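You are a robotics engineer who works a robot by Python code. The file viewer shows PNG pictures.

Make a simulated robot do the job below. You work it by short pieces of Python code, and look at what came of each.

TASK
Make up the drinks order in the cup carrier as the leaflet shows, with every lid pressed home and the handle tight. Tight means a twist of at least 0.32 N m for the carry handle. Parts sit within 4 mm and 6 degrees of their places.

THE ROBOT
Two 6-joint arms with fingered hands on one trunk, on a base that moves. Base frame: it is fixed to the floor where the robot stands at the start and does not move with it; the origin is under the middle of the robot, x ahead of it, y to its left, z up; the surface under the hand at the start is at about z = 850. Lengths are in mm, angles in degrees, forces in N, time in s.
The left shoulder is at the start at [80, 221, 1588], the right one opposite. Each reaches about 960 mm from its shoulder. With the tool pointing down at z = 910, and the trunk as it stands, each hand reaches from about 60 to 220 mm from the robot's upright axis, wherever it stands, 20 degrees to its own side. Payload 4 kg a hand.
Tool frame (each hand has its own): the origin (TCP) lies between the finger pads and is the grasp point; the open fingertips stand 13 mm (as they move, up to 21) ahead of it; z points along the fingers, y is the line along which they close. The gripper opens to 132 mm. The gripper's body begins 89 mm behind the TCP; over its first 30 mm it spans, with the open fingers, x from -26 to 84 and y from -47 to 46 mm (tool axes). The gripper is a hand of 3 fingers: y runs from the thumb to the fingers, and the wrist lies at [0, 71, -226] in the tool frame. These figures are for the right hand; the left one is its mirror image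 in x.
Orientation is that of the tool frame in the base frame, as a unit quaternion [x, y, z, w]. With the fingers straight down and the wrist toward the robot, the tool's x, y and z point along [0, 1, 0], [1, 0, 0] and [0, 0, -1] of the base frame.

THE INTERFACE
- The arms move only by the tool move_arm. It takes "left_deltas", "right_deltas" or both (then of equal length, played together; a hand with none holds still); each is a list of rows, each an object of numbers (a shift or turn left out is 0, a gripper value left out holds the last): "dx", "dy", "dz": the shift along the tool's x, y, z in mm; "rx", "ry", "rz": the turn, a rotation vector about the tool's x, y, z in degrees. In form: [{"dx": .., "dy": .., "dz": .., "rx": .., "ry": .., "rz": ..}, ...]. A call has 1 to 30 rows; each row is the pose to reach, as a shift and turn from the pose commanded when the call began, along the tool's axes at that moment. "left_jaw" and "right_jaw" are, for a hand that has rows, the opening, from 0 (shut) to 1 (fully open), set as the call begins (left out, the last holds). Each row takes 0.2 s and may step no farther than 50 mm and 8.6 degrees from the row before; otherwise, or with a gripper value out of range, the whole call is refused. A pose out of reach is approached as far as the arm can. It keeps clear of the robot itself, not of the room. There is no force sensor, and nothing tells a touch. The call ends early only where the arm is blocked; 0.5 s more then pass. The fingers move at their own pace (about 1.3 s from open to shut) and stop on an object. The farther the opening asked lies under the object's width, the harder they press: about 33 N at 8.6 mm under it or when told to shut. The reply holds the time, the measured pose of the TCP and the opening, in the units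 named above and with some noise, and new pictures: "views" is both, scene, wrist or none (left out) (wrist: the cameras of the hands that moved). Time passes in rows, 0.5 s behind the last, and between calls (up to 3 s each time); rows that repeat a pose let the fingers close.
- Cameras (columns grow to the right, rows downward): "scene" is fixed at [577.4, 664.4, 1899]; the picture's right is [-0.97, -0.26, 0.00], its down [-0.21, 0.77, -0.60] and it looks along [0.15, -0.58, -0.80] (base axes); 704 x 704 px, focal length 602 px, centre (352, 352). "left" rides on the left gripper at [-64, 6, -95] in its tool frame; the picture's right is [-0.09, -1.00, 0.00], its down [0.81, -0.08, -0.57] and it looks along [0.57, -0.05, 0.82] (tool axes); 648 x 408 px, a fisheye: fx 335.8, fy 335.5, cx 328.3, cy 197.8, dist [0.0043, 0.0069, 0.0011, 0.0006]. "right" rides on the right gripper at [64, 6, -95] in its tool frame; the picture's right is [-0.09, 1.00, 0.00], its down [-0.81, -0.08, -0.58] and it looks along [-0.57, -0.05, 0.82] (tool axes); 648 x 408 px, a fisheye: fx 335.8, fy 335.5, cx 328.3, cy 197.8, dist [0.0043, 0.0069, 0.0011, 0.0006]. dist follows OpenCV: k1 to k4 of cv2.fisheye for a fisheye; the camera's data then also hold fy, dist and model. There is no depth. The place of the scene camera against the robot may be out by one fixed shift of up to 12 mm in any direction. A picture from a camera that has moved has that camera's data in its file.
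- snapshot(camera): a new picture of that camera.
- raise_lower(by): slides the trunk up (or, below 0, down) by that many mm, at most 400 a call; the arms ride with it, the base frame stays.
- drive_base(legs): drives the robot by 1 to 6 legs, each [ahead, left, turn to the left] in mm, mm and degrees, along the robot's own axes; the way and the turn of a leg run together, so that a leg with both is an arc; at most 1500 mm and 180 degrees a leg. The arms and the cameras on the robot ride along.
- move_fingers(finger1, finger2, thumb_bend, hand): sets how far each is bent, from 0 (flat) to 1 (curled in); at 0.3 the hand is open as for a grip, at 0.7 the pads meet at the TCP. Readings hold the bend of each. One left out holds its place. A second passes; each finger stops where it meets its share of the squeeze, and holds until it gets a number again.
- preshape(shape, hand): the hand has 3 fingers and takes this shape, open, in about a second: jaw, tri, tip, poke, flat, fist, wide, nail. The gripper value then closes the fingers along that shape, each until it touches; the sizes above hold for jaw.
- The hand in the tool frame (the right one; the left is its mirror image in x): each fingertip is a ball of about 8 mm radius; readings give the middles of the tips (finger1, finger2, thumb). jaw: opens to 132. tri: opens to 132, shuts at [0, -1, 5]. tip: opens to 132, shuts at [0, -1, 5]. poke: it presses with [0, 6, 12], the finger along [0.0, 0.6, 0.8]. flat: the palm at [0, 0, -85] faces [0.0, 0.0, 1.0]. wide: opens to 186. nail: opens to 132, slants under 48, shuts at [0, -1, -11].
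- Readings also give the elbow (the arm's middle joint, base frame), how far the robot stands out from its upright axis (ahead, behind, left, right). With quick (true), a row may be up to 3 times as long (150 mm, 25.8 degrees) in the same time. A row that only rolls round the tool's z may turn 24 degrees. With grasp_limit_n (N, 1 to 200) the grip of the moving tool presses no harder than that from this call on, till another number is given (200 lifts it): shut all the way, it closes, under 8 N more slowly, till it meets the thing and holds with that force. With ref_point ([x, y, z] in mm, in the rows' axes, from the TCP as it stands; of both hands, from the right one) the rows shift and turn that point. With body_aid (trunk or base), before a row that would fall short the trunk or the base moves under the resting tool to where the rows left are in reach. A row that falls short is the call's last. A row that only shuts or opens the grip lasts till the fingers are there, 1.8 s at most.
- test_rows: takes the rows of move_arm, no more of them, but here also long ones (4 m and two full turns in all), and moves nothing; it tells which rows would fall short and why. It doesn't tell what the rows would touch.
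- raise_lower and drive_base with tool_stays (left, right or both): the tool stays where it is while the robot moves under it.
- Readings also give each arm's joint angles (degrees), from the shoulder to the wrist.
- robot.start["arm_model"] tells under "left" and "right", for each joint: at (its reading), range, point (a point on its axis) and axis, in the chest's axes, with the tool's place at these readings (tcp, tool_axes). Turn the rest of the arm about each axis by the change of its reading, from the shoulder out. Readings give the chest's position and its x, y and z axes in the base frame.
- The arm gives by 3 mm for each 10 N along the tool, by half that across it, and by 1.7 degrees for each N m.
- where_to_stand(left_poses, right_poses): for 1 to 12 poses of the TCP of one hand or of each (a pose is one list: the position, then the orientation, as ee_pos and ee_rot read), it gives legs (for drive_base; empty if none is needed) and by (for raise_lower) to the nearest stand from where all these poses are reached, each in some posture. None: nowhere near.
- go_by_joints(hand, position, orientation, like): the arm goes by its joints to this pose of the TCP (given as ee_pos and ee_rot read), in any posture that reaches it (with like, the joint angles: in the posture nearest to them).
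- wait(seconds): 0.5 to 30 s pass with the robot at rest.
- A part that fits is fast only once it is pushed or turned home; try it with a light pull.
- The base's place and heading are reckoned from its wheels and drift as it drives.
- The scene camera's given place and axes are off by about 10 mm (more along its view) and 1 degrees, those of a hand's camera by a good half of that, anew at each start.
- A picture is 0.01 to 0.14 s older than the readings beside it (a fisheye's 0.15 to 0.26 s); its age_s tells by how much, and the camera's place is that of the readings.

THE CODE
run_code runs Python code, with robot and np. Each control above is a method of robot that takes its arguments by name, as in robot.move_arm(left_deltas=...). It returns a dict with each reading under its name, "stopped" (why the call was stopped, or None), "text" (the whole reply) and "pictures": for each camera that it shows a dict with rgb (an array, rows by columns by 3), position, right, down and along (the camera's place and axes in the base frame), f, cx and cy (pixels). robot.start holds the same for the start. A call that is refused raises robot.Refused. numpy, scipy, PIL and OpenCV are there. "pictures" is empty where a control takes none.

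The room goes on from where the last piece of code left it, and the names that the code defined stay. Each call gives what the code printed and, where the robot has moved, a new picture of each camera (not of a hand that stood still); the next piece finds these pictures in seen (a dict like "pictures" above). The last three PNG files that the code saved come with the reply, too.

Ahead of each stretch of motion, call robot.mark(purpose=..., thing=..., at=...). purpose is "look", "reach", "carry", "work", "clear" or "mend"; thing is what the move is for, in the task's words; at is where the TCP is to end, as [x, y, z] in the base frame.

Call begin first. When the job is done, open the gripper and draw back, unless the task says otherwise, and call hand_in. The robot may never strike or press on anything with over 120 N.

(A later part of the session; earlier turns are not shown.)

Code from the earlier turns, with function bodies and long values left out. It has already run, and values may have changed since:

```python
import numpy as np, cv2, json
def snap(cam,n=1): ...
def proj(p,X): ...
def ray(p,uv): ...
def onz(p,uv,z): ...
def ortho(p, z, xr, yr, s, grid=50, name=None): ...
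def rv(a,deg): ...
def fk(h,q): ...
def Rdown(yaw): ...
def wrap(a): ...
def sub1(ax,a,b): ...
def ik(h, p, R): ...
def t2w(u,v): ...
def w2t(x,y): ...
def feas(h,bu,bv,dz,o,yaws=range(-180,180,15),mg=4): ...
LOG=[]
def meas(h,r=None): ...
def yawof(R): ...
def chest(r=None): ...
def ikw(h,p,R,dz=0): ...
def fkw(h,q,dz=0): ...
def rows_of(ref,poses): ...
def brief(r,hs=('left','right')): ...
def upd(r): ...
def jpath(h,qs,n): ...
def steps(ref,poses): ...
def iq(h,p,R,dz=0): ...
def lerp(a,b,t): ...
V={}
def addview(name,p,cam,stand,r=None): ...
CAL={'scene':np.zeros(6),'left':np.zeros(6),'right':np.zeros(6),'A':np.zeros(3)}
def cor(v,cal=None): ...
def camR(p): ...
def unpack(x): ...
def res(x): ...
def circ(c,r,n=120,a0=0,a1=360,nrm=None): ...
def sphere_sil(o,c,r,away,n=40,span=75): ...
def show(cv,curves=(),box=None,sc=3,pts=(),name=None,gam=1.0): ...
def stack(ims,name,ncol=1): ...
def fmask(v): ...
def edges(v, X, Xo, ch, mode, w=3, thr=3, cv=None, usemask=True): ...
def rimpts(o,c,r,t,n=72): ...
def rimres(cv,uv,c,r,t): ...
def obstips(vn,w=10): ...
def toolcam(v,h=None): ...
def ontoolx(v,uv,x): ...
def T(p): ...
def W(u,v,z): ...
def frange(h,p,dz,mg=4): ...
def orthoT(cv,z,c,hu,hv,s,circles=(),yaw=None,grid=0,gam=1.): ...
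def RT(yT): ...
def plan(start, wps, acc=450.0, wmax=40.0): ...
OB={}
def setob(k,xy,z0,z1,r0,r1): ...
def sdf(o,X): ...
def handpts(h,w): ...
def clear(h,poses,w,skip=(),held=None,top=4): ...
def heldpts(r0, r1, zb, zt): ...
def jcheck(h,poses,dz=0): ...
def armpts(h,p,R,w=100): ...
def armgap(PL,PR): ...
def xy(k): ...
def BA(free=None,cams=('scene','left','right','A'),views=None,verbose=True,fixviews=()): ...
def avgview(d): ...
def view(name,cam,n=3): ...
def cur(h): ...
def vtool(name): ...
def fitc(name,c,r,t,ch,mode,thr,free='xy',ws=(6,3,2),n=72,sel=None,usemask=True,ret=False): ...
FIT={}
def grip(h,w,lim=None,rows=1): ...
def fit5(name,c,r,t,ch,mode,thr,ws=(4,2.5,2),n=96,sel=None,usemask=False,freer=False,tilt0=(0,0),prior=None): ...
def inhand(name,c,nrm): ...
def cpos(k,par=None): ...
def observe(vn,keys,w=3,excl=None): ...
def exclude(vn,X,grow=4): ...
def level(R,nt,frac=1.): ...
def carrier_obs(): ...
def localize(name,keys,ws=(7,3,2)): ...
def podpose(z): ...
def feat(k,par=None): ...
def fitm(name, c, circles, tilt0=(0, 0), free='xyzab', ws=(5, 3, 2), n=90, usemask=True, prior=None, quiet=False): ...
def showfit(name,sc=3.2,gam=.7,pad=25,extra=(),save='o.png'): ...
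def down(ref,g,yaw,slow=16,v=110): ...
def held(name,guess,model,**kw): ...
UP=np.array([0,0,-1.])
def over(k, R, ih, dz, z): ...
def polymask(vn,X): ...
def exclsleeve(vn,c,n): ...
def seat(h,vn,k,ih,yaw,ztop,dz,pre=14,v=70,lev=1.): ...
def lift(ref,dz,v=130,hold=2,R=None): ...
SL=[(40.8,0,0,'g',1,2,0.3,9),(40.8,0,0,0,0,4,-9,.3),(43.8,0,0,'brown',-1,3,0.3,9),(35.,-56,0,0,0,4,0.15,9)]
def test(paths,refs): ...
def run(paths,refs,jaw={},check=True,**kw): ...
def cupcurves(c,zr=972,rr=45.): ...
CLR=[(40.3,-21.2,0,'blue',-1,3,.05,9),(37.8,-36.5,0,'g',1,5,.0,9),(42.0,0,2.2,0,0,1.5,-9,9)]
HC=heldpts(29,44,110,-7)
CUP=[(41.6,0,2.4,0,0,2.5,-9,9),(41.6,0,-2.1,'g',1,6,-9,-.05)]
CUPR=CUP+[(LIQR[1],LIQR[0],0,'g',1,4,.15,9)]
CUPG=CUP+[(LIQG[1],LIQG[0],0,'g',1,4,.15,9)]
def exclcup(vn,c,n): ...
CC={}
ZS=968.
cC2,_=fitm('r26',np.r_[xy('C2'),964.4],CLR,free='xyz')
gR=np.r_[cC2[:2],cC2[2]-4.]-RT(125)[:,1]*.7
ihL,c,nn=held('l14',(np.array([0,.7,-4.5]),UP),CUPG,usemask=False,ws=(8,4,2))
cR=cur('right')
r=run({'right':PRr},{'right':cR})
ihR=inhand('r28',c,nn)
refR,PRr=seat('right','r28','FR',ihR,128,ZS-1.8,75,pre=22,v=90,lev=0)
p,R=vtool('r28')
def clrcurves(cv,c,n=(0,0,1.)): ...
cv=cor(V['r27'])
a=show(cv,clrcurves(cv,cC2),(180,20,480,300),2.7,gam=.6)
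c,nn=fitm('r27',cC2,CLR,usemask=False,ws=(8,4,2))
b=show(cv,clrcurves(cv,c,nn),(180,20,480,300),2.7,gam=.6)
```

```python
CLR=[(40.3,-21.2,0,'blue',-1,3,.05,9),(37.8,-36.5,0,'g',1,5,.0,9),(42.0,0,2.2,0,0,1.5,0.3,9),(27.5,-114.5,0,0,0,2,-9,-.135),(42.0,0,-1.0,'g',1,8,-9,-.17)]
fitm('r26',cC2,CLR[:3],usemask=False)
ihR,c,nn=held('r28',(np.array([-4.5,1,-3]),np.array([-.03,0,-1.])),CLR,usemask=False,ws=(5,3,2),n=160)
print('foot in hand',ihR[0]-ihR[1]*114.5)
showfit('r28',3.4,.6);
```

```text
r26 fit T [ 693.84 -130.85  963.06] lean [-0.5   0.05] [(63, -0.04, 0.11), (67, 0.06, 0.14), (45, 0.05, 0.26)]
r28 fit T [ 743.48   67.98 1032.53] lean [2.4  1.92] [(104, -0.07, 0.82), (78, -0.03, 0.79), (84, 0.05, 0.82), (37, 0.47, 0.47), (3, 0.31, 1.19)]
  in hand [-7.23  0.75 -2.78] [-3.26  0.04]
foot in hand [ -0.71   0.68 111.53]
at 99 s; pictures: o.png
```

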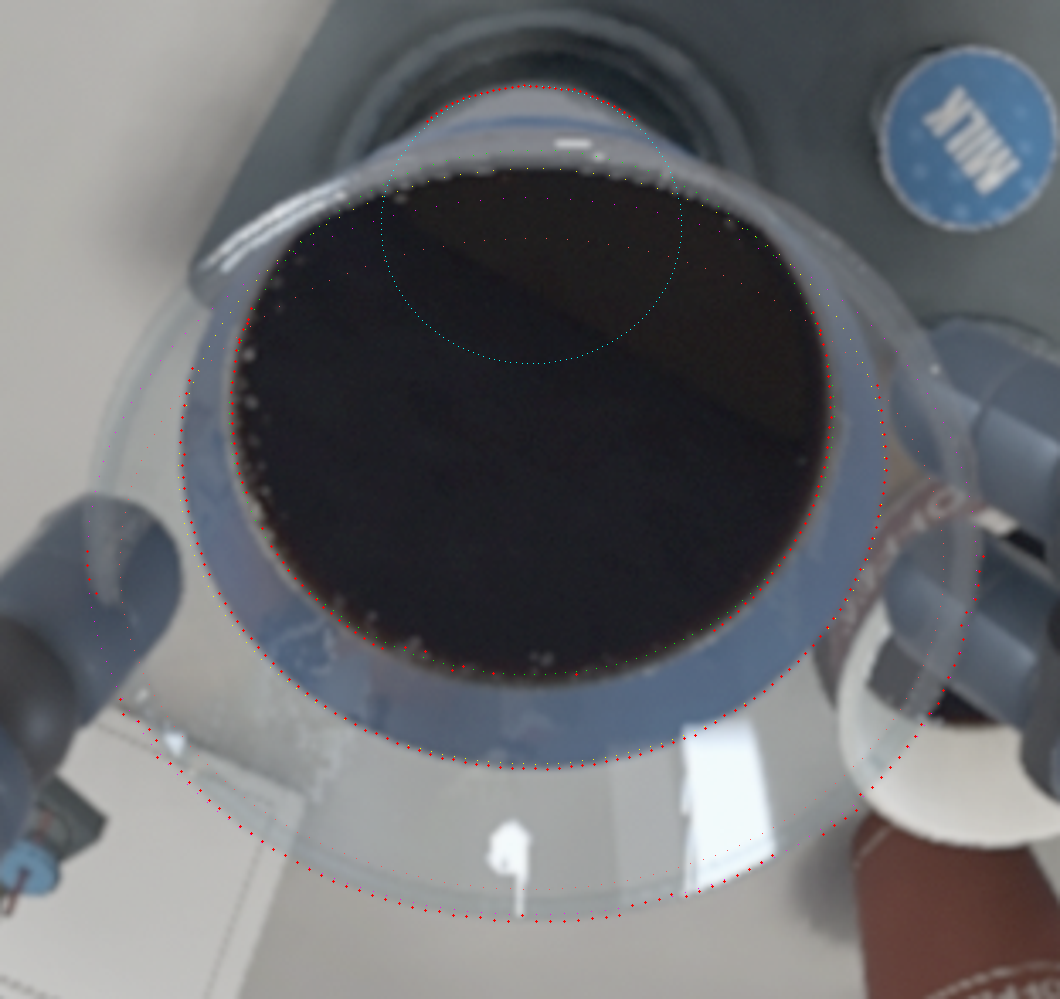

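```python
view('s2','scene',8); cs=cor(V['s2']); p,R=vtool('r28')
def cone(c,n,rb=27.5): return [circ(c-n*114.5,rb,80,nrm=n),circ(c-n*21.2,40.3,100,nrm=n),circ(c-n*35.2,38.9,100,nrm=n),circ(c,44.2,100,nrm=n)]
u=proj(cs,p); b=(u[0]-32,u[1]-28,u[0]+32,u[1]+58)
ims=[]
for x0,t in ((-3.5,-1.5),(-3.5,0),(-3,2)):
    n_=R@np.array([np.sin(np.radians(t)),0,-1]); ims.append(show(cs,cone(p+R@np.array([x0,1,-2.8]),n_),b,8,gam=.7))
u=proj(cs,np.r_[xy('C2'),960]); b=(u[0]-32,u[1]-28,u[0]+32,u[1]+58)
ims+=[show(cor(V['s0']),cone(cC2+[0,0,1],np.array([0,0,1.])),b,8,gam=.7),show(cs,[],(proj(cs,p)[0]-32,proj(cs,p)[1]-28,proj(cs,p)[0]+32,proj(cs,p)[1]+58),8,gam=.7)]
stack(ims,'o.png',3)
```

```text
at 99 s; pictures: o.png
```

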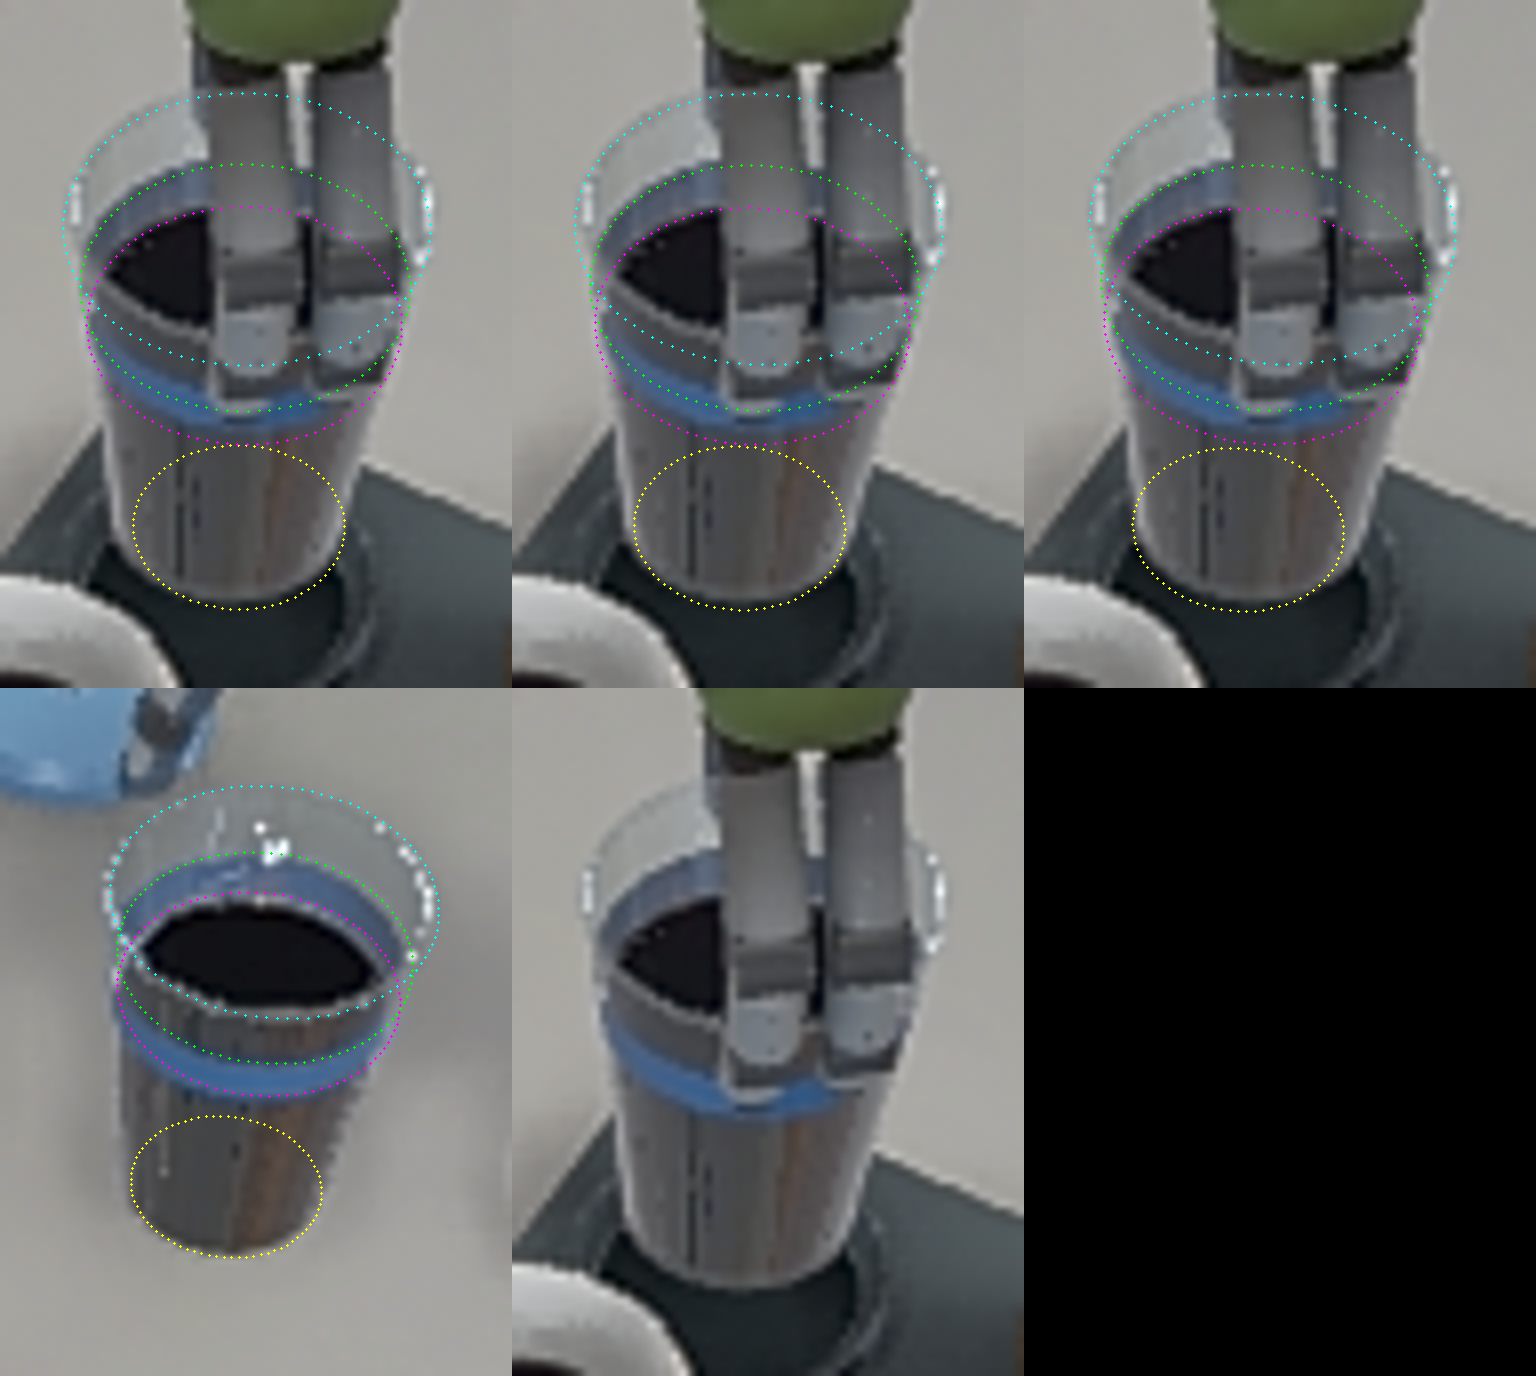

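```python
CLR=[(40.3,-21.2,0,'blue',-1,3,.05,9),(37.8,-36.5,0,'g',1,5,.0,9),(42.0,0,2.2,0,0,1.5,0.3,9)]
ihR=(np.array([-3.4,1.1,-2.6]),UP)
refR,PRr=seat('right','r28','FR',ihR,128,962.1+2.6,75,pre=22,v=90,lev=0); print(T(PRr[-1][0]))
r=run({'right':PRr},{'right':refR})
view('r29','right'); ih2,c,nn=held('r29',ihR,CLR,usemask=False); exclcup('r29',c,nn); localize('r29',['pNL','nut'],(4,2.5,2)); ih2,c,nn=held('r29',ihR,CLR,usemask=False); print(w2t(*cpos('FR')),T(vtool('r29')[0]))
assert vtool('r29')[0][2]<965.5
cR=cur('right'); setob('cFR',cpos('FR'),855,970,30,44.5)
robot.mark(purpose='clear',thing='clear cup',at=list(map(float,cR[0]+[0,0,50])))
r=run({'right':lift(cR,50,hold=3)},{'right':cR},jaw={'right':104})
view('r30','right'); exclcup('r30',c,nn); localize('r30',['pNL','nut'],(4,2.5,2)); CC['FR'],nn=fitm('r30',np.r_[cpos('FR'),966.5],CLR,usemask=False)
```

```text
[739.99  64.85 962.1 ]
t=100.5 right: T[740.65  65.75 963.24] err [0.66 0.89 1.14] yawT 128.1 tilt [0.02 0.26] grip 72.5 chestz 1587.6
r29 fit T [741.33  67.94 965.14] lean [-3.22 -2.29] [(61, -0.13, 0.21), (66, -0.14, 0.44), (51, 1.43, 1.52)]
  in hand [-1.89  1.31 -1.89] [3.78 0.38]
r29 corr [ 0.29  1.42  0.6   0.02 -0.03 -0.01] {'pNL': (6, 0.7), 'nut': (11, 0.11)}
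r29 fit T [741.24  69.45 965.76] lean [-3.23 -2.34] [(61, -0.13, 0.21), (66, -0.14, 0.44), (51, 1.54, 1.54)]
  in hand [-1.89  1.31 -1.89] [3.78 0.38]
[741.99  67.81] [740.56  67.26 963.86]
t=103.2 right: T[ 741.49   65.58 1013.73] err [ 0.84 -0.16  0.49] yawT 128.0 tilt [0.07 0.31] grip 103.2 chestz 1587.6
r30 corr [-0.84 -0.85 -1.04 -0.08  0.06  0.12] {'pNL': (23, 1.07), 'nut': (7, 0.12)}
r30 fit T [742.13  67.48 970.28] lean [-0.44  0.27] [(60, 0.08, 0.21), (63, -0.08, 0.15), (47, 0.04, 0.3)]
at 103 s; pictures: scene, right
```

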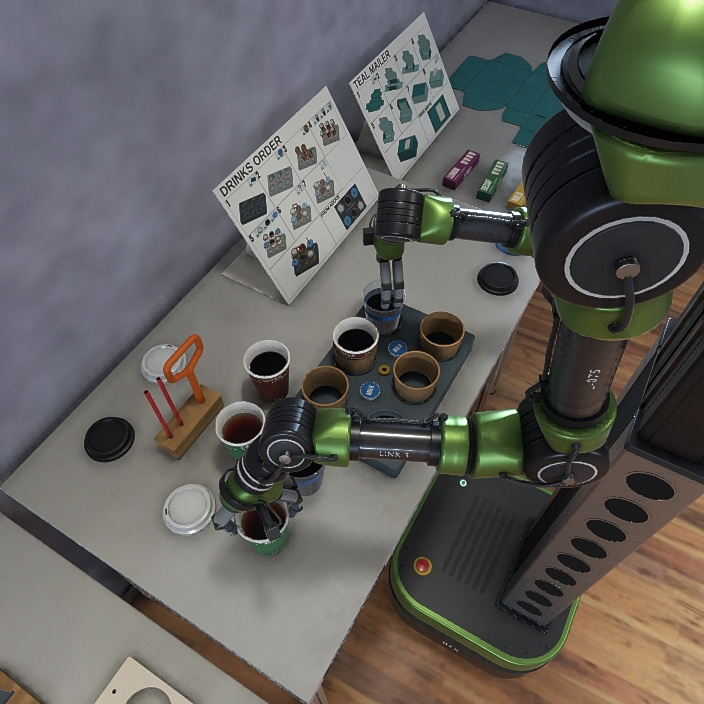

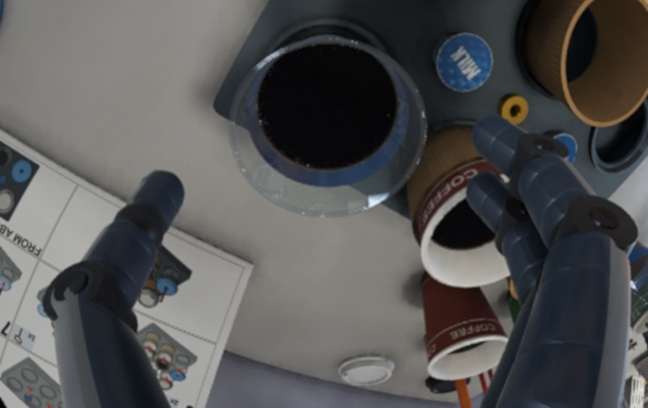

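```python
cR,cL=cur('right'),cur('left'); OB.pop('G1')
k2=t2w(583,-197.4); b1=t2w(596,-333.4)
PRr=plan(cR,[(W(690,-100,1020),120,220,60),(np.r_[b1,930],110,200)])
PLl=plan(cL,[(cL[0]+[0,0,138],-126,140,40),(W(660,400,1098),-135,170,60),(W(615,250,1076),-150,170,40),(over('NR',RT(-162),ihL,110,1074),-162,150)],acc=300)
print(len(PRr),len(PLl),test({'right':PRr,'left':PLl},{'right':cR,'left':cL}),jcheck('right',PRr),jcheck('left',PLl),clear('right',PRr,104),clear('left',PLl,78,held=HC,top=5),armgap(PLl,PRr))
dn=[(over('NR',RT(-162),ihL,110,z),RT(-162)) for z in (1074,1020,963)]
print(clear('left',dn,100),jcheck('left',dn),armgap(dn,PRr[-1:]))
```

```text
13 23 ok margin 17 maxstep 9 elbow z 1211 q [  52.  -17.    0.  102.  -16.  -49. -155.] margin 11 maxstep 9 elbow z 1211 q [ -68.   -1.    0.  112.  -41. -103. -107.] {'cFR': 32, 'cFM': 43, 'B1': 52, 'K2': 57} {'table': 7, 'slNR': 18, 'C1': 18, 'slNM': 18, 'slFL': 47} 74
{'slNR': 10, 'cFR': 23, 'M2': 50, 'ringNR': 56} margin 12 maxstep 93 elbow z 1212 q [-68.  -2.   0.  95. -40. -89. -95.] 65
at 103 s; pictures: scene
```

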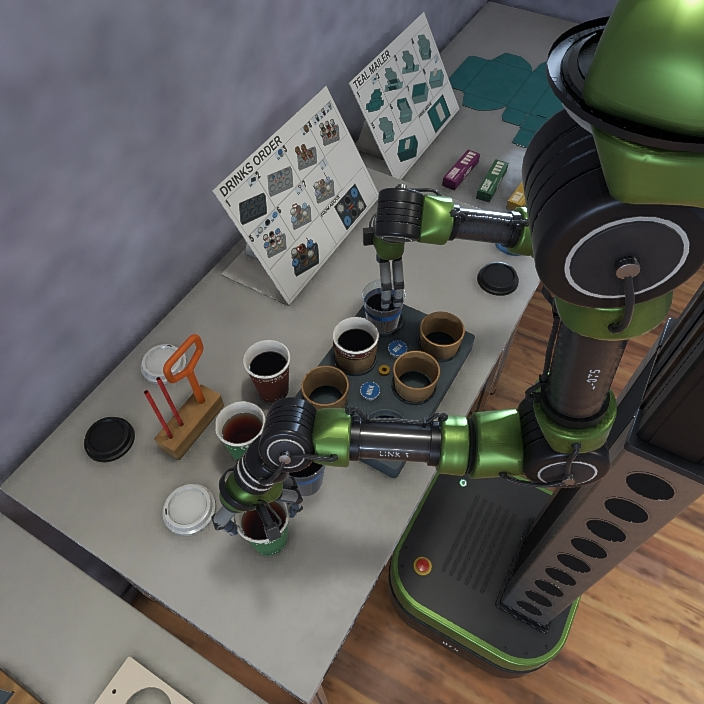

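```python
PRr=plan(cR,[(W(690,-100,1020),118,220,60),(np.r_[b1,925],102,200)])
robot.mark(purpose='carry',thing='green tea cup',at=list(map(float,np.r_[cpos('NR'),964])))
r=run({'right':PRr,'left':PLl},{'right':cR,'left':cL},jaw={'right':112})
view('l15','left'); view('r31','right')
ihL,c,nn=held('l15',ihL,CUPG,usemask=False,ws=(8,4,2)); showfit('l15',2.5);
```

```text
t=108.8 right: T[ 595.08 -334.81  927.33] err [-0.92 -1.41  2.33] yawT 102.0 tilt [-0.01 -0.17] grip 111.5 chestz 1587.7
t=108.8 left: T[ 608.54   68.46 1074.25] err [-2.47 -0.44  0.25] yawT -162.0 tilt [-0.16 -0.07] grip 75.2 chestz 1587.7
l15 fit T [ 609.34   64.66 1077.8 ] lean [ 0.45 -0.5 ] [(81, 0.04, 0.32), (11, 0.17, 0.39), (53, -0.11, 0.19)]
  in hand [ 3.86  0.43 -3.55] [ 0.63 -0.09]
at 109 s; pictures: scene, right, left, o.png
```

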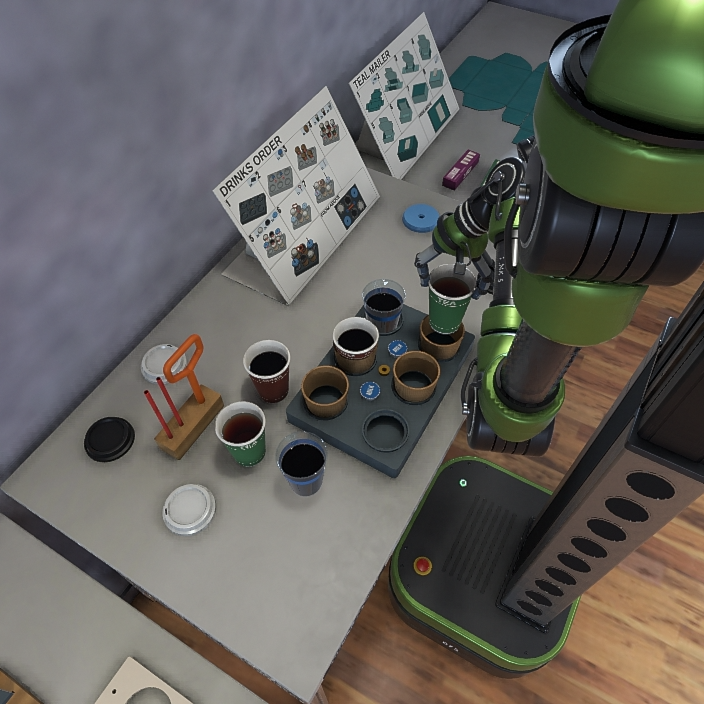

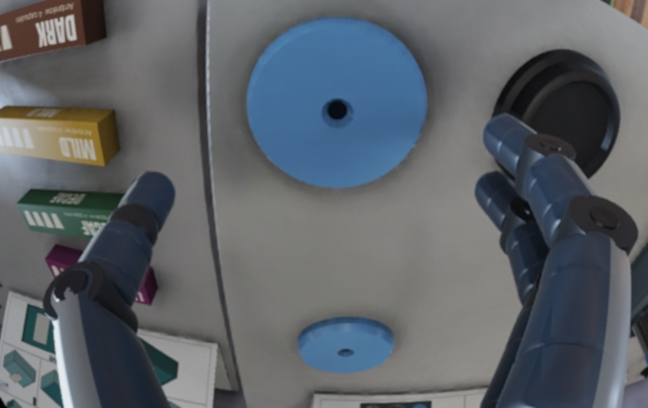

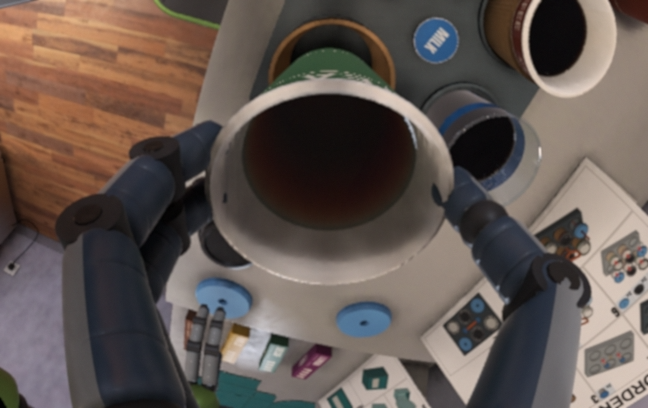

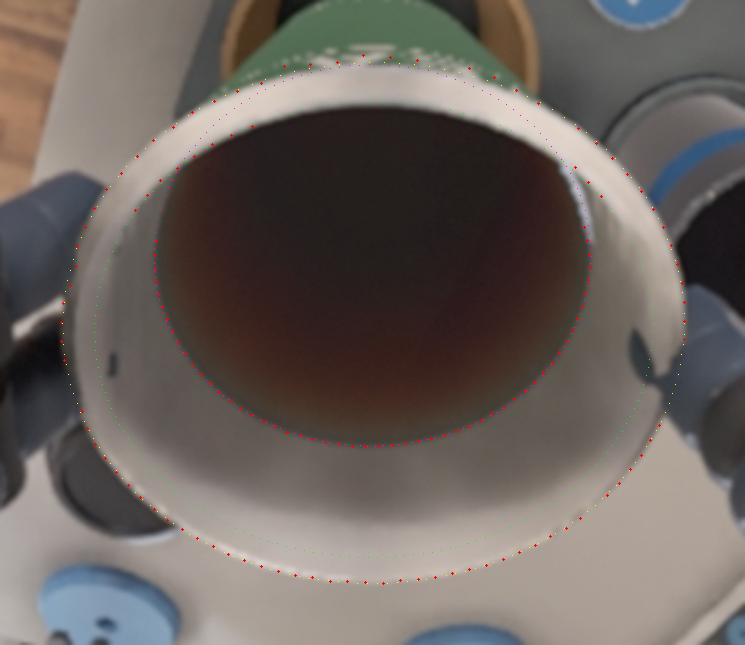

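```python
FOOT=(29.3,-114.9,0,0,0,2,-9,-.13)
for n,ih,M in (('l14',(np.array([.4,.5,-4]),UP),CUPG),('r21',(np.array([-.1,2.2,-4.4]),UP),CUPR)): held(n,ih,M+[FOOT],usemask=False,n=160,free='xyz')
ihL,c,nn=held('l15',ihL,CUPG+[FOOT],usemask=False,ws=(7,4,2),n=160); a=showfit('l15',2.2,save=None)
view('s3','scene',8); cs=cor(V['s3'])
cb,_=fitm('s3',np.r_[cpos('FR'),968],[CLR[0],CLR[1],(38.9,-35.2,0,'blue',-1,3,-9,-.45)],free='xyz',ws=(2.5,1.5,1.2),n=60); b=showfit('s3',9,pad=8,save=None)
fitm('s0',cC2,[CLR[0],CLR[1],(38.9,-35.2,0,'blue',-1,3,-9,-.45)],free='xyz',ws=(2.5,1.5,1.2),n=60)
fitm('s3',np.r_[cpos('FM'),968],CUP[:1],free='xy',ws=(2,1.2),n=60); print(w2t(*cpos('FM')),w2t(*cpos('FR')))
fitm('l15',np.r_[cpos('FR'),968],CLR,free='xy',ws=(4,2),n=60,usemask=False); fitm('l15',np.r_[cpos('FM'),968],CUPR,free='xy',ws=(4,2),n=60,usemask=False)
stack([a,b],'o.png',2)
```

```text
l14 fit T [694.61 564.85 963.85] lean [-0.18 -0.07] [(145, 0.02, 0.31), (41, -0.09, 0.27), (94, -0.18, 0.27), (27, 1.09, 1.23)]
  in hand [ 0.4   0.59 -3.88] [ 0. -0.]
r21 fit T [872.61  35.74 965.13] lean [-0.03 -0.02] [(142, -0.13, 0.22), (35, 0.19, 0.22), (96, 0.13, 0.15), (20, 0.68, 0.79)]
  in hand [-0.12  2.21 -4.46] [-0. -0.]
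l15 fit T [ 609.19   64.67 1078.41] lean [ 0.6  -1.49] [(142, -0.08, 0.17), (45, 0.17, 0.2), (93, 0.17, 0.67), (34, 0.31, 0.31)]
  in hand [ 3.81  0.57 -4.15] [1.62 0.07]
s3 fit T [745.28  63.23 960.86] lean [0. 0.] [(29, -0.04, 0.09), (30, 0.02, 0.13), (18, 0.04, 0.06)]
s0 fit T [ 696.15 -129.72  962.25] lean [0. 0.] [(29, 0.11, 0.11), (29, -0.12, 0.12), (20, 0.01, 0.07)]
s3 fit T [742.24 183.12 968.  ] lean [0. 0.] [(60, 0.01, 0.1)]
[742.61 183.41] [741.99  67.81]
l15 fit T [742.3   69.64 968.  ] lean [0. 0.] [(21, -0.1, 0.1), (22, -0.01, 0.18), (20, 0.16, 0.24)]
l15 fit T [741.82 184.47 968.  ] lean [0. 0.] [(42, 0.01, 0.14), (16, -0.36, 0.37), (24, -0.26, 0.26)]
at 109 s; pictures: o.png
```

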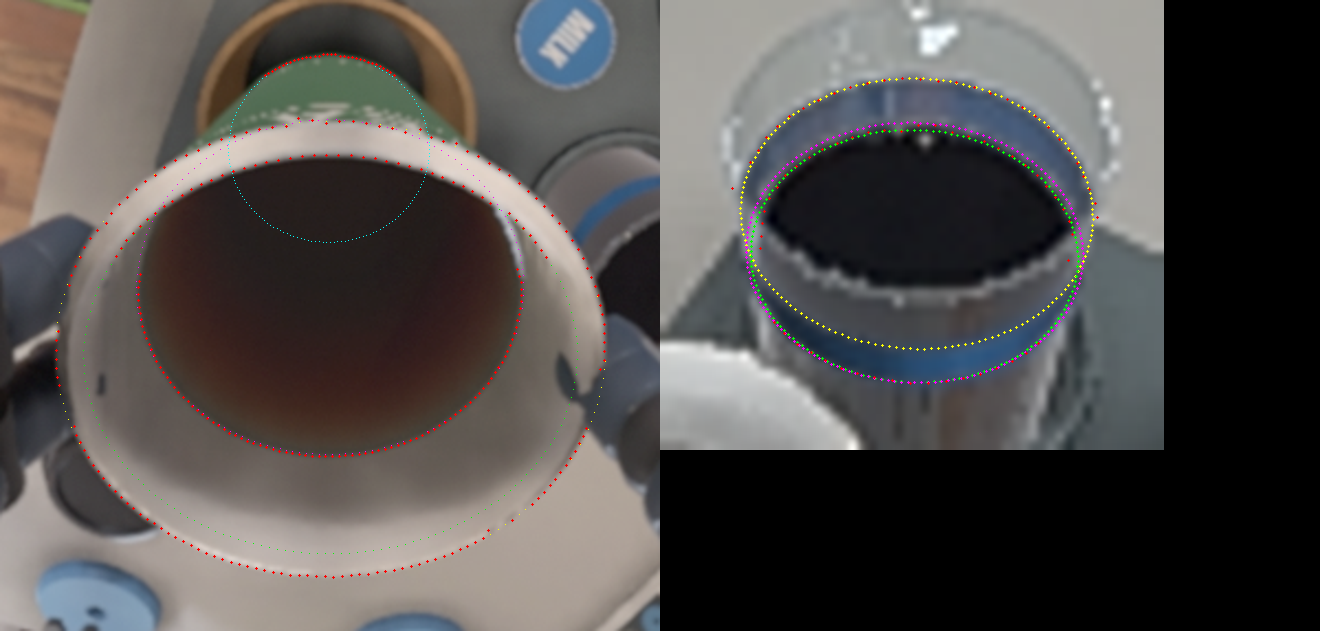

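```python
FOOT=(29.9,-114.9,0,0,0,2,-9,-.13)
CC['FM']=W(742.0,183.2,968.); CC['FR']=W(742.4,68.2,967.6)
POD=[(18.3,0,0,'blue',-1,4,-9,9)]; NUT=[(11.,0,0,'yel',-1,6,-.03,9)]
def locate(name,items,free='xy',usemask=True):
    CAL[name]=np.zeros(6); d=[]
    for M,c0 in items:
        c,_=fitm(name,c0,M,free=free,ws=(5,2.5,2),n=72,usemask=usemask,quiet=True); n=sum(q[0] for q in FIT['q'] if q)
        print('   ref',T(c0).round(0),'off',T(c0-c),n)
        if n>=12: d.append(c0-c)
    CAL[name]=np.r_[np.median(d,0),0,0,0]
def seatcup(h,vn,k,ih,yaw,z=ZS-.7,tgt=None,lev=1.):
    ref=vtool(vn); R1=level(RT(yaw),ih[1],lev); p=np.r_[cpos(k) if tgt is None else tgt,0]-R1@(ih[0]-ih[1]*85); p[2]=z-(R1@ih[0])[2]
    mid=[(np.r_[p[:2],ref[0][2]-14],R1,50,8)] if ref[0][2]-p[2]>50 else []
    return ref,plan(ref,mid+[(p+[0,0,22],R1,90,5),(p,R1,28)])
ihL,c,nn=held('l15',ihL,CUPG+[FOOT],usemask=False,ws=(4,2),n=160); exclcup('l15',c,nn)
locate('l15',[(CUPR,CC['FM']),(CLR,CC['FR']),(SL[:3],W(609.3,68.3,946.5))])
refL,PLl=seatcup('left','l15','NR',ihL,-162); print(len(PLl),T(PLl[-1][0]),clear('left',PLl,78))
r=run({'left':PLl},{'left':refL})
view('l16','left'); ih2,c,nn=held('l16',ihL,CUPG,usemask=False); print(w2t(*cpos('NR')))
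assert c[2]<971
cL=cur('left'); setob('cNR',cpos('NR'),855,970,30,44.5)
robot.mark(purpose='clear',thing='green tea cup',at=list(map(float,cL[0]+[0,0,50])))
r=run({'left':lift(cL,50,hold=3)},{'left':cL},jaw={'left':104})
view('l17','left'); exclcup('l17',c,nn); locate('l17',[(CUPR,CC['FM']),(CLR,CC['FR']),(POD,W(677.5,127.8,903.7))]); CC['NR'],nn=fitm('l17',c,CUPG,usemask=False)
```

```text
l15 fit T [ 609.24   64.59 1078.22] lean [ 0.51 -1.24] [(144, -0.04, 0.15), (45, 0.12, 0.18), (93, 0.04, 0.48), (33, 0.18, 0.24)]
  in hand [ 3.9   0.55 -3.97] [1.36 0.07]
   ref [742. 183. 968.] off [ 0.2  -1.25  0.  ] 98
   ref [742.  68. 968.] off [-0.29 -1.34  0.  ] 64
   ref [609.  68. 946.] off [-0.27 -2.04  0.  ] 31
10 [609.23  72.3  963.24] {'slNR': 4, 'cFR': 30, 'M2': 52, 'slNM': 55}
t=111.3 left: T[610.42  74.02 963.94] err [1.19 1.72 0.7 ] yawT -162.0 tilt [ 0.45 -1.31] grip 74.6 chestz 1587.9
l16 fit T [611.07  70.29 968.23] lean [ 0.1  -0.34] [(80, 0.09, 0.23), (25, 0.01, 0.16), (51, -0.18, 0.18)]
  in hand [ 3.85  0.53 -4.2 ] [ 1.73 -0.02]
[609.89  68.52]
t=114.2 left: T[ 609.72   73.83 1012.06] err [-0.71 -0.19 -1.88] yawT -162.0 tilt [ 0.43 -1.26] grip 102.9 chestz 1587.8
   ref [742. 183. 968.] off [-0.06 -0.7   0.  ] 94
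   ref [742.  68. 968.] off [-0.22 -1.08  0.  ] 65
   ref [678. 128. 904.] off [ 1.3  -0.09  0.  ] 72
l17 fit T [611.05  70.15 968.64] lean [ 0.39 -0.28] [(82, 0.05, 0.16), (25, -0.01, 0.15), (49, -0.06, 0.11)]
at 114 s; pictures: scene, left
```

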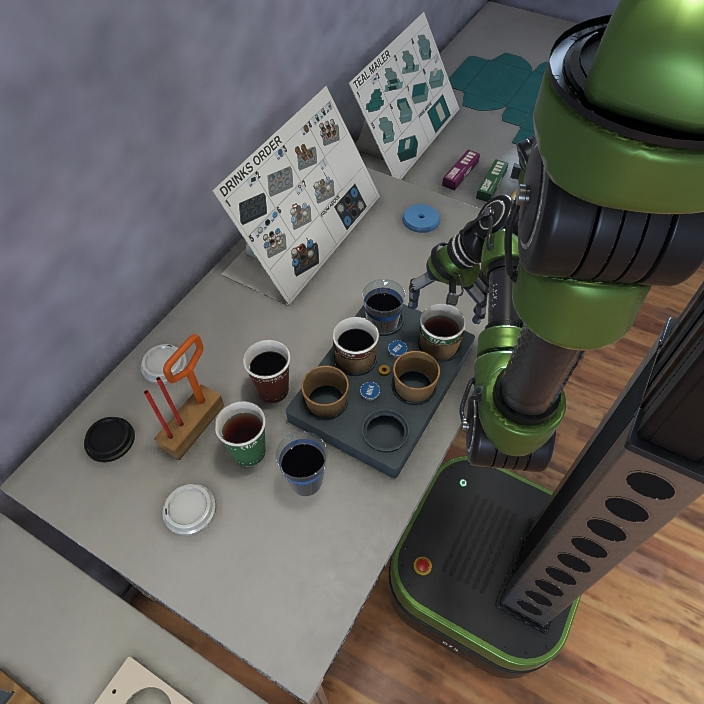

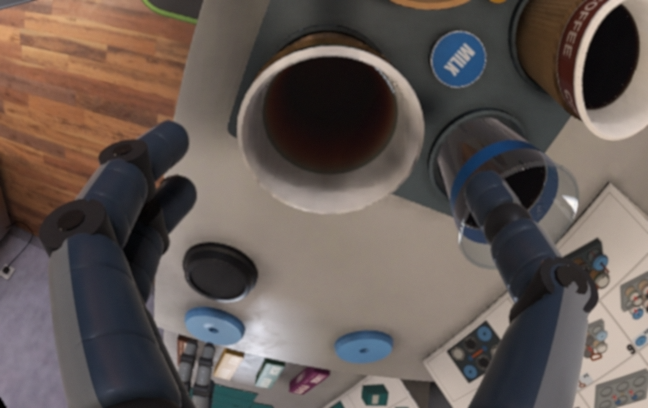

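```python
def pickcup(h,k,via,yaw,M,name,thing,lim=12,w=104,zoff=4.5):
    c0=cur(h); Pth=plan(c0,via+[(np.r_[xy(k),1015],yaw,170)]); cl=clear(h,Pth,w); cl2=clear(h,[(np.r_[xy(k),z],RT(yaw)) for z in (1015,960)],w,skip=(k,))
    print(len(Pth),jcheck(h,Pth),cl,cl2); assert min(cl.values())>8 and min(cl2.values())>8
    robot.mark(purpose='reach',thing=thing,at=list(map(float,np.r_[xy(k),960])))
    run({h:Pth},{h:c0},jaw={h:w}); view(name+'a',h)
    c,_=fitm(name+'a',np.r_[xy(k),964.4],M,free='xyz'); assert np.linalg.norm(c-np.r_[xy(k),964.4])<6
    ref=vtool(name+'a'); g=np.r_[c[:2],c[2]-zoff]-RT(yaw)[:,1]*.7
    run({h:down(ref,g,yaw)},{h:ref}); r=grip(h,0,lim); assert 68<r[h+'_grip_width']<90
    view(name+'b',h); OB.pop(k)
    return held(name+'b',(np.array([0,.7,-zoff]),UP),M,usemask=False,ws=(8,4,2))[0]
ihL=pickcup('left','R1',[(W(700,170,1030),-148,220,60)],-135,CUPR,'l18','second red coffee cup')
cL=cur('left')
PLl=plan(cL,[(cL[0]+[0,0,125],-137,140,40),(W(720,275,1086),-145,160,60),(over('NM',RT(-150),ihL,110,1074),-150,150)],acc=300)
print(len(PLl),jcheck('left',PLl),clear('left',PLl,78,held=HC,top=5))
dn=[(over('NM',RT(-150),ihL,110,z),RT(-150)) for z in (1074,1020,963)]; print(clear('left',dn,102))
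```

```text
12 margin 21 maxstep 7 elbow z 1212 q [ -17.    7.    0.   92.  -35.  -80. -118.] {'cNR': 31, 'R1': 36, 'handle': 36, 'cFM': 37} {'slFL': 19, 'handle': 36, 'ringFL': 57, 'carrier': 59}
t=117.1 left: T[ 860.47  311.89 1015.78] err [-0.14 -0.07  0.78] yawT -135.1 tilt [0.   0.07] grip 102.9 chestz 1587.6
l18a fit T [862.38 314.51 964.51] lean [0. 0.] [(81, -0.04, 0.16), (19, -0.01, 0.19), (50, 0.05, 0.13)]
t=118.8 left: T[864.63 313.84 960.61] err [ 1.76 -1.16  0.6 ] yawT -135.1 tilt [0.03 0.15] grip 102.9 chestz 1587.6
t 120.5 grip 75.8 tips [[-12.3, 47.3, 4.7], [11.5, 46.3, 5.5], [-0.1, -46.2, 4.1]] pos [862.96 313.12 961.3 ] None
l18b fit T [862.45 313.09 964.93] lean [0.62 0.65] [(87, -0.22, 0.3), (18, -0.02, 0.14), (54, 0.27, 0.27)]
  in hand [-1.    1.74 -4.64] [-0.13 -1.  ]
16 margin 12 maxstep 6 elbow z 1211 q [ -57.  -14.    0.  125.  -41. -103. -106.] {'table': 7, 'cFM': 10, 'slNM': 18, 'slFL': 26, 'slFM': 28}
{'slNM': 9, 'cFM': 29, 'slFM': 34, 'cNR': 34}
at 121 s; pictures: scene, left
```

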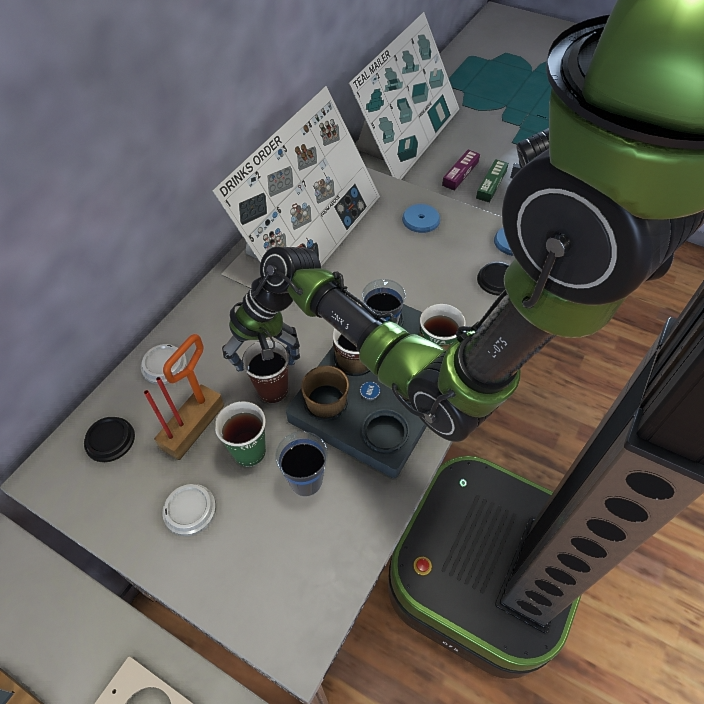

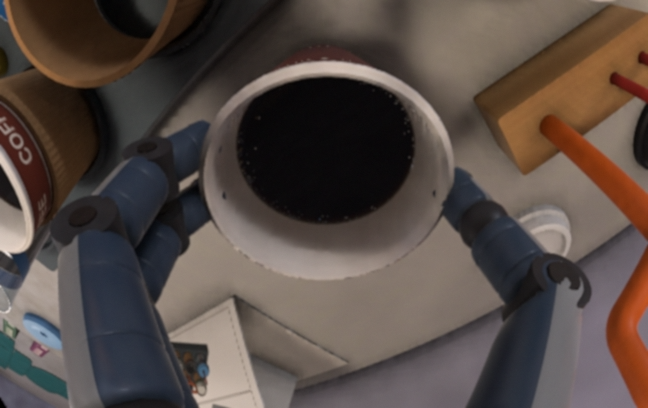

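```python
PLl=plan(cL,[(cL[0]+[0,0,128],-137,140,40),(W(700,295,1088),-143,160,60),(over('NM',RT(-150),ihL,110,1074),-150,150)],acc=300)
print(len(PLl),jcheck('left',PLl),clear('left',PLl,78,held=HC,top=5))
robot.mark(purpose='carry',thing='second red coffee cup',at=list(map(float,np.r_[cpos('NM'),964])))
r=run({'left':PLl},{'left':cL})
view('l19','left'); ihL,c,nn=held('l19',ihL,CUPR+[FOOT],usemask=False,ws=(8,4,2),n=160); exclcup('l19',c,nn); showfit('l19',2.2)
locate('l19',[(CUPR,CC['FM']),(CLR,CC['FR']),(SL[:3],W(609.3,182,946.5)),(SL[:3],W(741,298,946.5))])
refL,PLl=seatcup('left','l19','NM',ihL,-150); print(len(PLl),T(PLl[-1][0]),clear('left',PLl,78))
```

```text
17 margin 12 maxstep 6 elbow z 1211 q [ -57.  -14.    0.  125.  -41. -103. -106.] {'table': 7, 'slNM': 18, 'slFL': 27, 'cFM': 29, 'handle': 34}
t=124.4 left: T[ 614.07  185.84 1074.43] err [0.02 0.55 0.43] yawT -149.8 tilt [ 0.16 -0.05] grip 76.1 chestz 1588.6
l19 fit T [ 612.21  185.72 1078.93] lean [0.87 0.27] [(149, -0.06, 0.19), (40, 0.01, 0.17), (63, 0.74, 1.01), (25, 0.04, 0.13)]
  in hand [-0.82  1.66 -4.5 ] [ 0.33 -1.01]
   ref [742. 183. 968.] off [2.85 2.72 0.  ] 42
   ref [742.  68. 968.] off [2.73 1.94 0.  ] 50
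   ref [609. 182. 946.] off [ 2.16 -1.25  0.  ] 25
   ref [741. 298. 946.] off [2.73 3.43 0.  ] 105
10 [612.44 184.25 962.83] {'slNM': 3, 'cNR': 34, 'cFM': 35, 'slNR': 38}
at 124 s; pictures: scene, left, o.png
```

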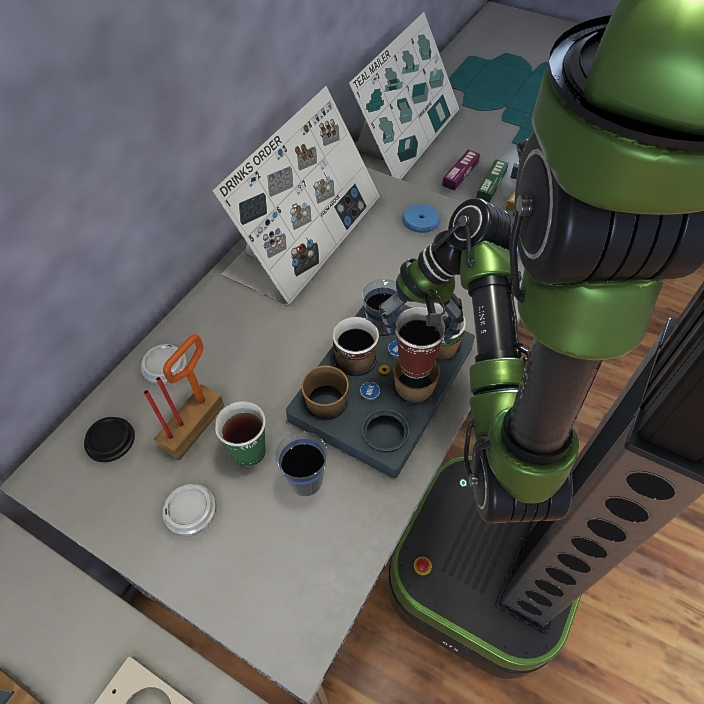

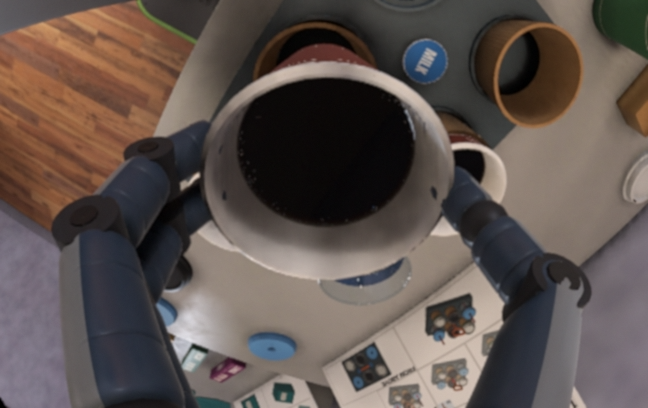

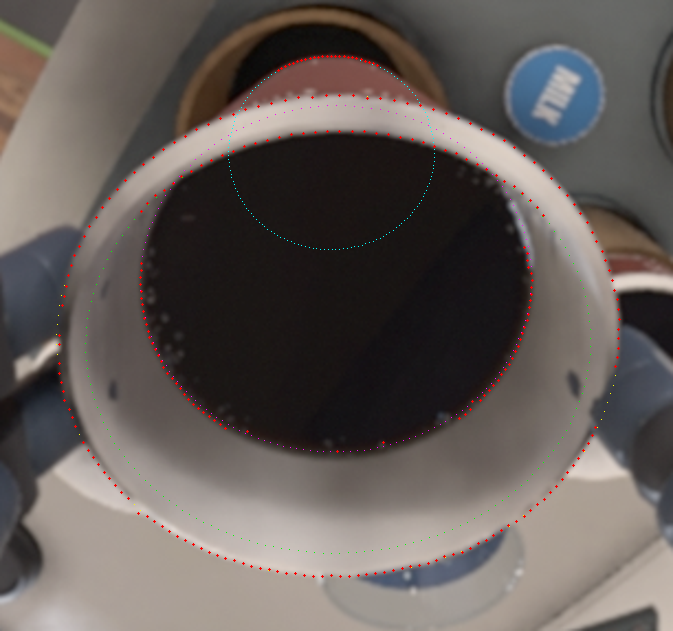

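```python
view('l19b','left'); print(V['l19b']['age_s'],V['l19']['age_s'],V['l19b']['position'],V['l19']['position'],np.abs(V['l19b']['f32']-V['l19']['f32']).mean())
ihL,c,nn=held('l19b',ihL,CUPR+[FOOT],usemask=False,ws=(8,4,2),n=160); exclcup('l19b',c,nn)
locate('l19b',[(CUPR,CC['FM']),(CLR,CC['FR']),(SL[:3],W(609.3,182,946.5)),(SL[:3],W(741,298,946.5))])
```

```text
0.238 0.238 [ 618.45   80.92 1169.27] [ 618.45   80.92 1169.27] 0.9659717
l19b fit T [ 612.21  185.72 1078.94] lean [0.86 0.26] [(149, -0.05, 0.18), (40, 0.03, 0.16), (63, 0.67, 1.01), (25, 0.02, 0.13)]
  in hand [-0.83  1.66 -4.52] [ 0.33 -0.99]
   ref [742. 183. 968.] off [2.85 2.72 0.  ] 42
   ref [742.  68. 968.] off [2.7  1.97 0.  ] 50
   ref [609. 182. 946.] off [ 2.2  -1.25  0.  ] 25
   ref [741. 298. 946.] off [2.74 3.44 0.  ] 105
at 124 s; pictures: none, as the robot has not moved
```

```python
r=upd(robot.wait(seconds=0.5))
view('l19c','left'); print(V['l19c']['position'],V['l19']['position'],np.abs(V['l19c']['f32']-V['l19']['f32']).mean())
ihL,c,nn=held('l19c',ihL,CUPR+[FOOT],usemask=False,ws=(8,4,2),n=160); exclcup('l19c',c,nn)
locate('l19c',[(CUPR,CC['FM']),(CLR,CC['FR']),(SL[:3],W(609.3,182,946.5)),(SL[:3],W(741,298,946.5))])
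```

```text
[ 618.53   81.12 1169.11] [ 618.45   80.92 1169.27] 6.092851
l19c fit T [ 612.12  185.82 1078.82] lean [0.7  0.41] [(150, -0.1, 0.2), (40, 0.06, 0.18), (95, 0.26, 0.32), (25, 0.08, 0.08)]
  in hand [-0.83  1.65 -4.54] [ 0.15 -0.82]
   ref [742. 183. 968.] off [-0.4  -0.52  0.  ] 46
   ref [742.  68. 968.] off [-1.09 -0.29  0.  ] 52
   ref [609. 182. 946.] off [-0.64 -0.22  0.  ] 25
   ref [741. 298. 946.] off [-0.41 -0.28  0.  ] 105
at 125 s; pictures: scene
```

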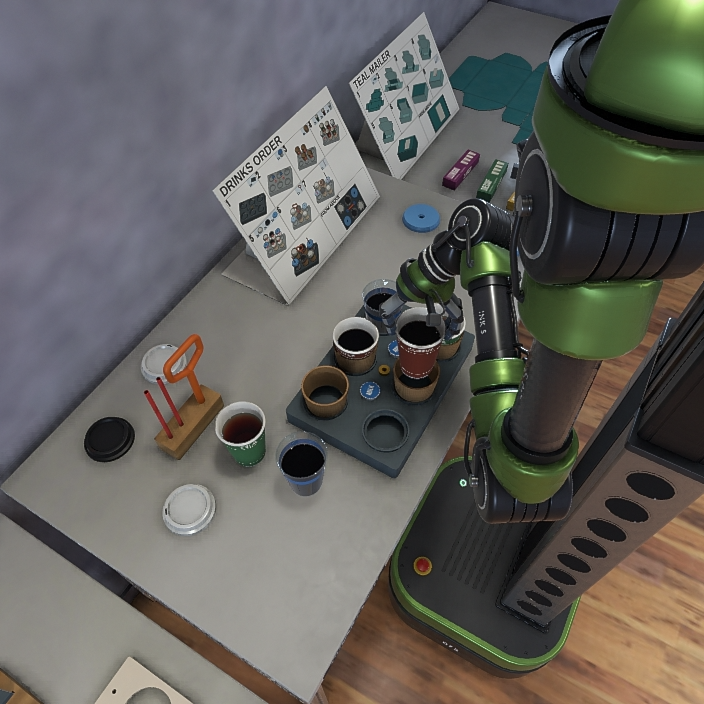

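```python
_run2=run
def run(paths,refs,jaw={},hold=1,**kw): return _run2(paths,refs,jaw,hold=hold,**kw)
def release(h,thing,w=104,dz=50,hold=3):
    c0=cur(h); robot.mark(purpose='clear',thing=thing,at=list(map(float,c0[0]+[0,0,dz])))
    return run({h:lift(c0,dz,hold=hold)},{h:c0},jaw={h:w})
refL,PLl=seatcup('left','l19c','NM',ihL,-150); print(len(PLl),T(PLl[-1][0]),clear('left',PLl,78))
r=run({'left':PLl},{'left':refL},hold=0)
view('l20','left'); ih2,c,nn=held('l20',ihL,CUPR,usemask=False); print(w2t(*cpos('NM')))
assert c[2]<971.5
setob('cNM',cpos('NM'),855,970,30,44.5); release('left','second red coffee cup')
view('l21','left'); exclcup('l21',c,nn); localize('l21',['pNL','nut'],(3,2)); CC['NM'],nn=fitm('l21',c,CUPR,usemask=False)
cM1,_=fitm('l21',np.r_[cpos('hL'),903.7],POD); print(w2t(*cpos('hL')))
```

```text
10 [612.42 184.24 962.79] {'slNM': 3, 'cNR': 34, 'cFM': 35, 'slNR': 38}
t=127.2 left: T[612.67 184.77 964.09] err [0.25 0.53 1.3 ] yawT -150.0 tilt [0.55 0.31] grip 76.1 chestz 1588.6
l20 fit T [610.8  184.6  968.48] lean [0.07 0.22] [(79, -0.07, 0.25), (23, -0.04, 0.18), (52, 0.15, 0.26)]
  in hand [-0.78  1.65 -4.4 ] [-0.14 -0.81]
[610.51 184.12]
t=129.9 left: T[ 612.07  185.99 1013.93] err [-0.6   1.22 -0.17] yawT -150.0 tilt [0.7  0.34] grip 103.9 chestz 1588.6
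Traceback (most recent call last):
  File "code77", line 12, in <module>
    view('l21','left'); exclcup('l21',c,nn); localize('l21',['pNL','nut'],(3,2)); CC['NM'],nn=fitm('l21',c,CUPR,usemask=False)
                                             ~~~~~~~~^^^^^^^^^^^^^^^^^^^^^^^^^^^
  File "code32", line 5, in localize
    observe(name,keys,w); D=BA(free=[],cams=(),views=[name],verbose=False)
                            ~~^^^^^^^^^^^^^^^^^^^^^^^^^^^^^^^^^^^^^^^^^^^^
  File "code21", line 38, in BA
    s=least_squares(f,x0,method='lm',max_nfev=6000,xtol=1e-5,ftol=1e-5); cal,par,cp=un(s.x); CAL.update(cal); PAR.update(par); CPT.update(cp)
  File "code21", line 35, in f
    o=np.concatenate(o); o=np.sign(o)*np.sqrt(np.log1p((o/1.5)**2))*1.5
ValueError: need at least one array to concatenate
at 130 s; pictures: scene, left
```

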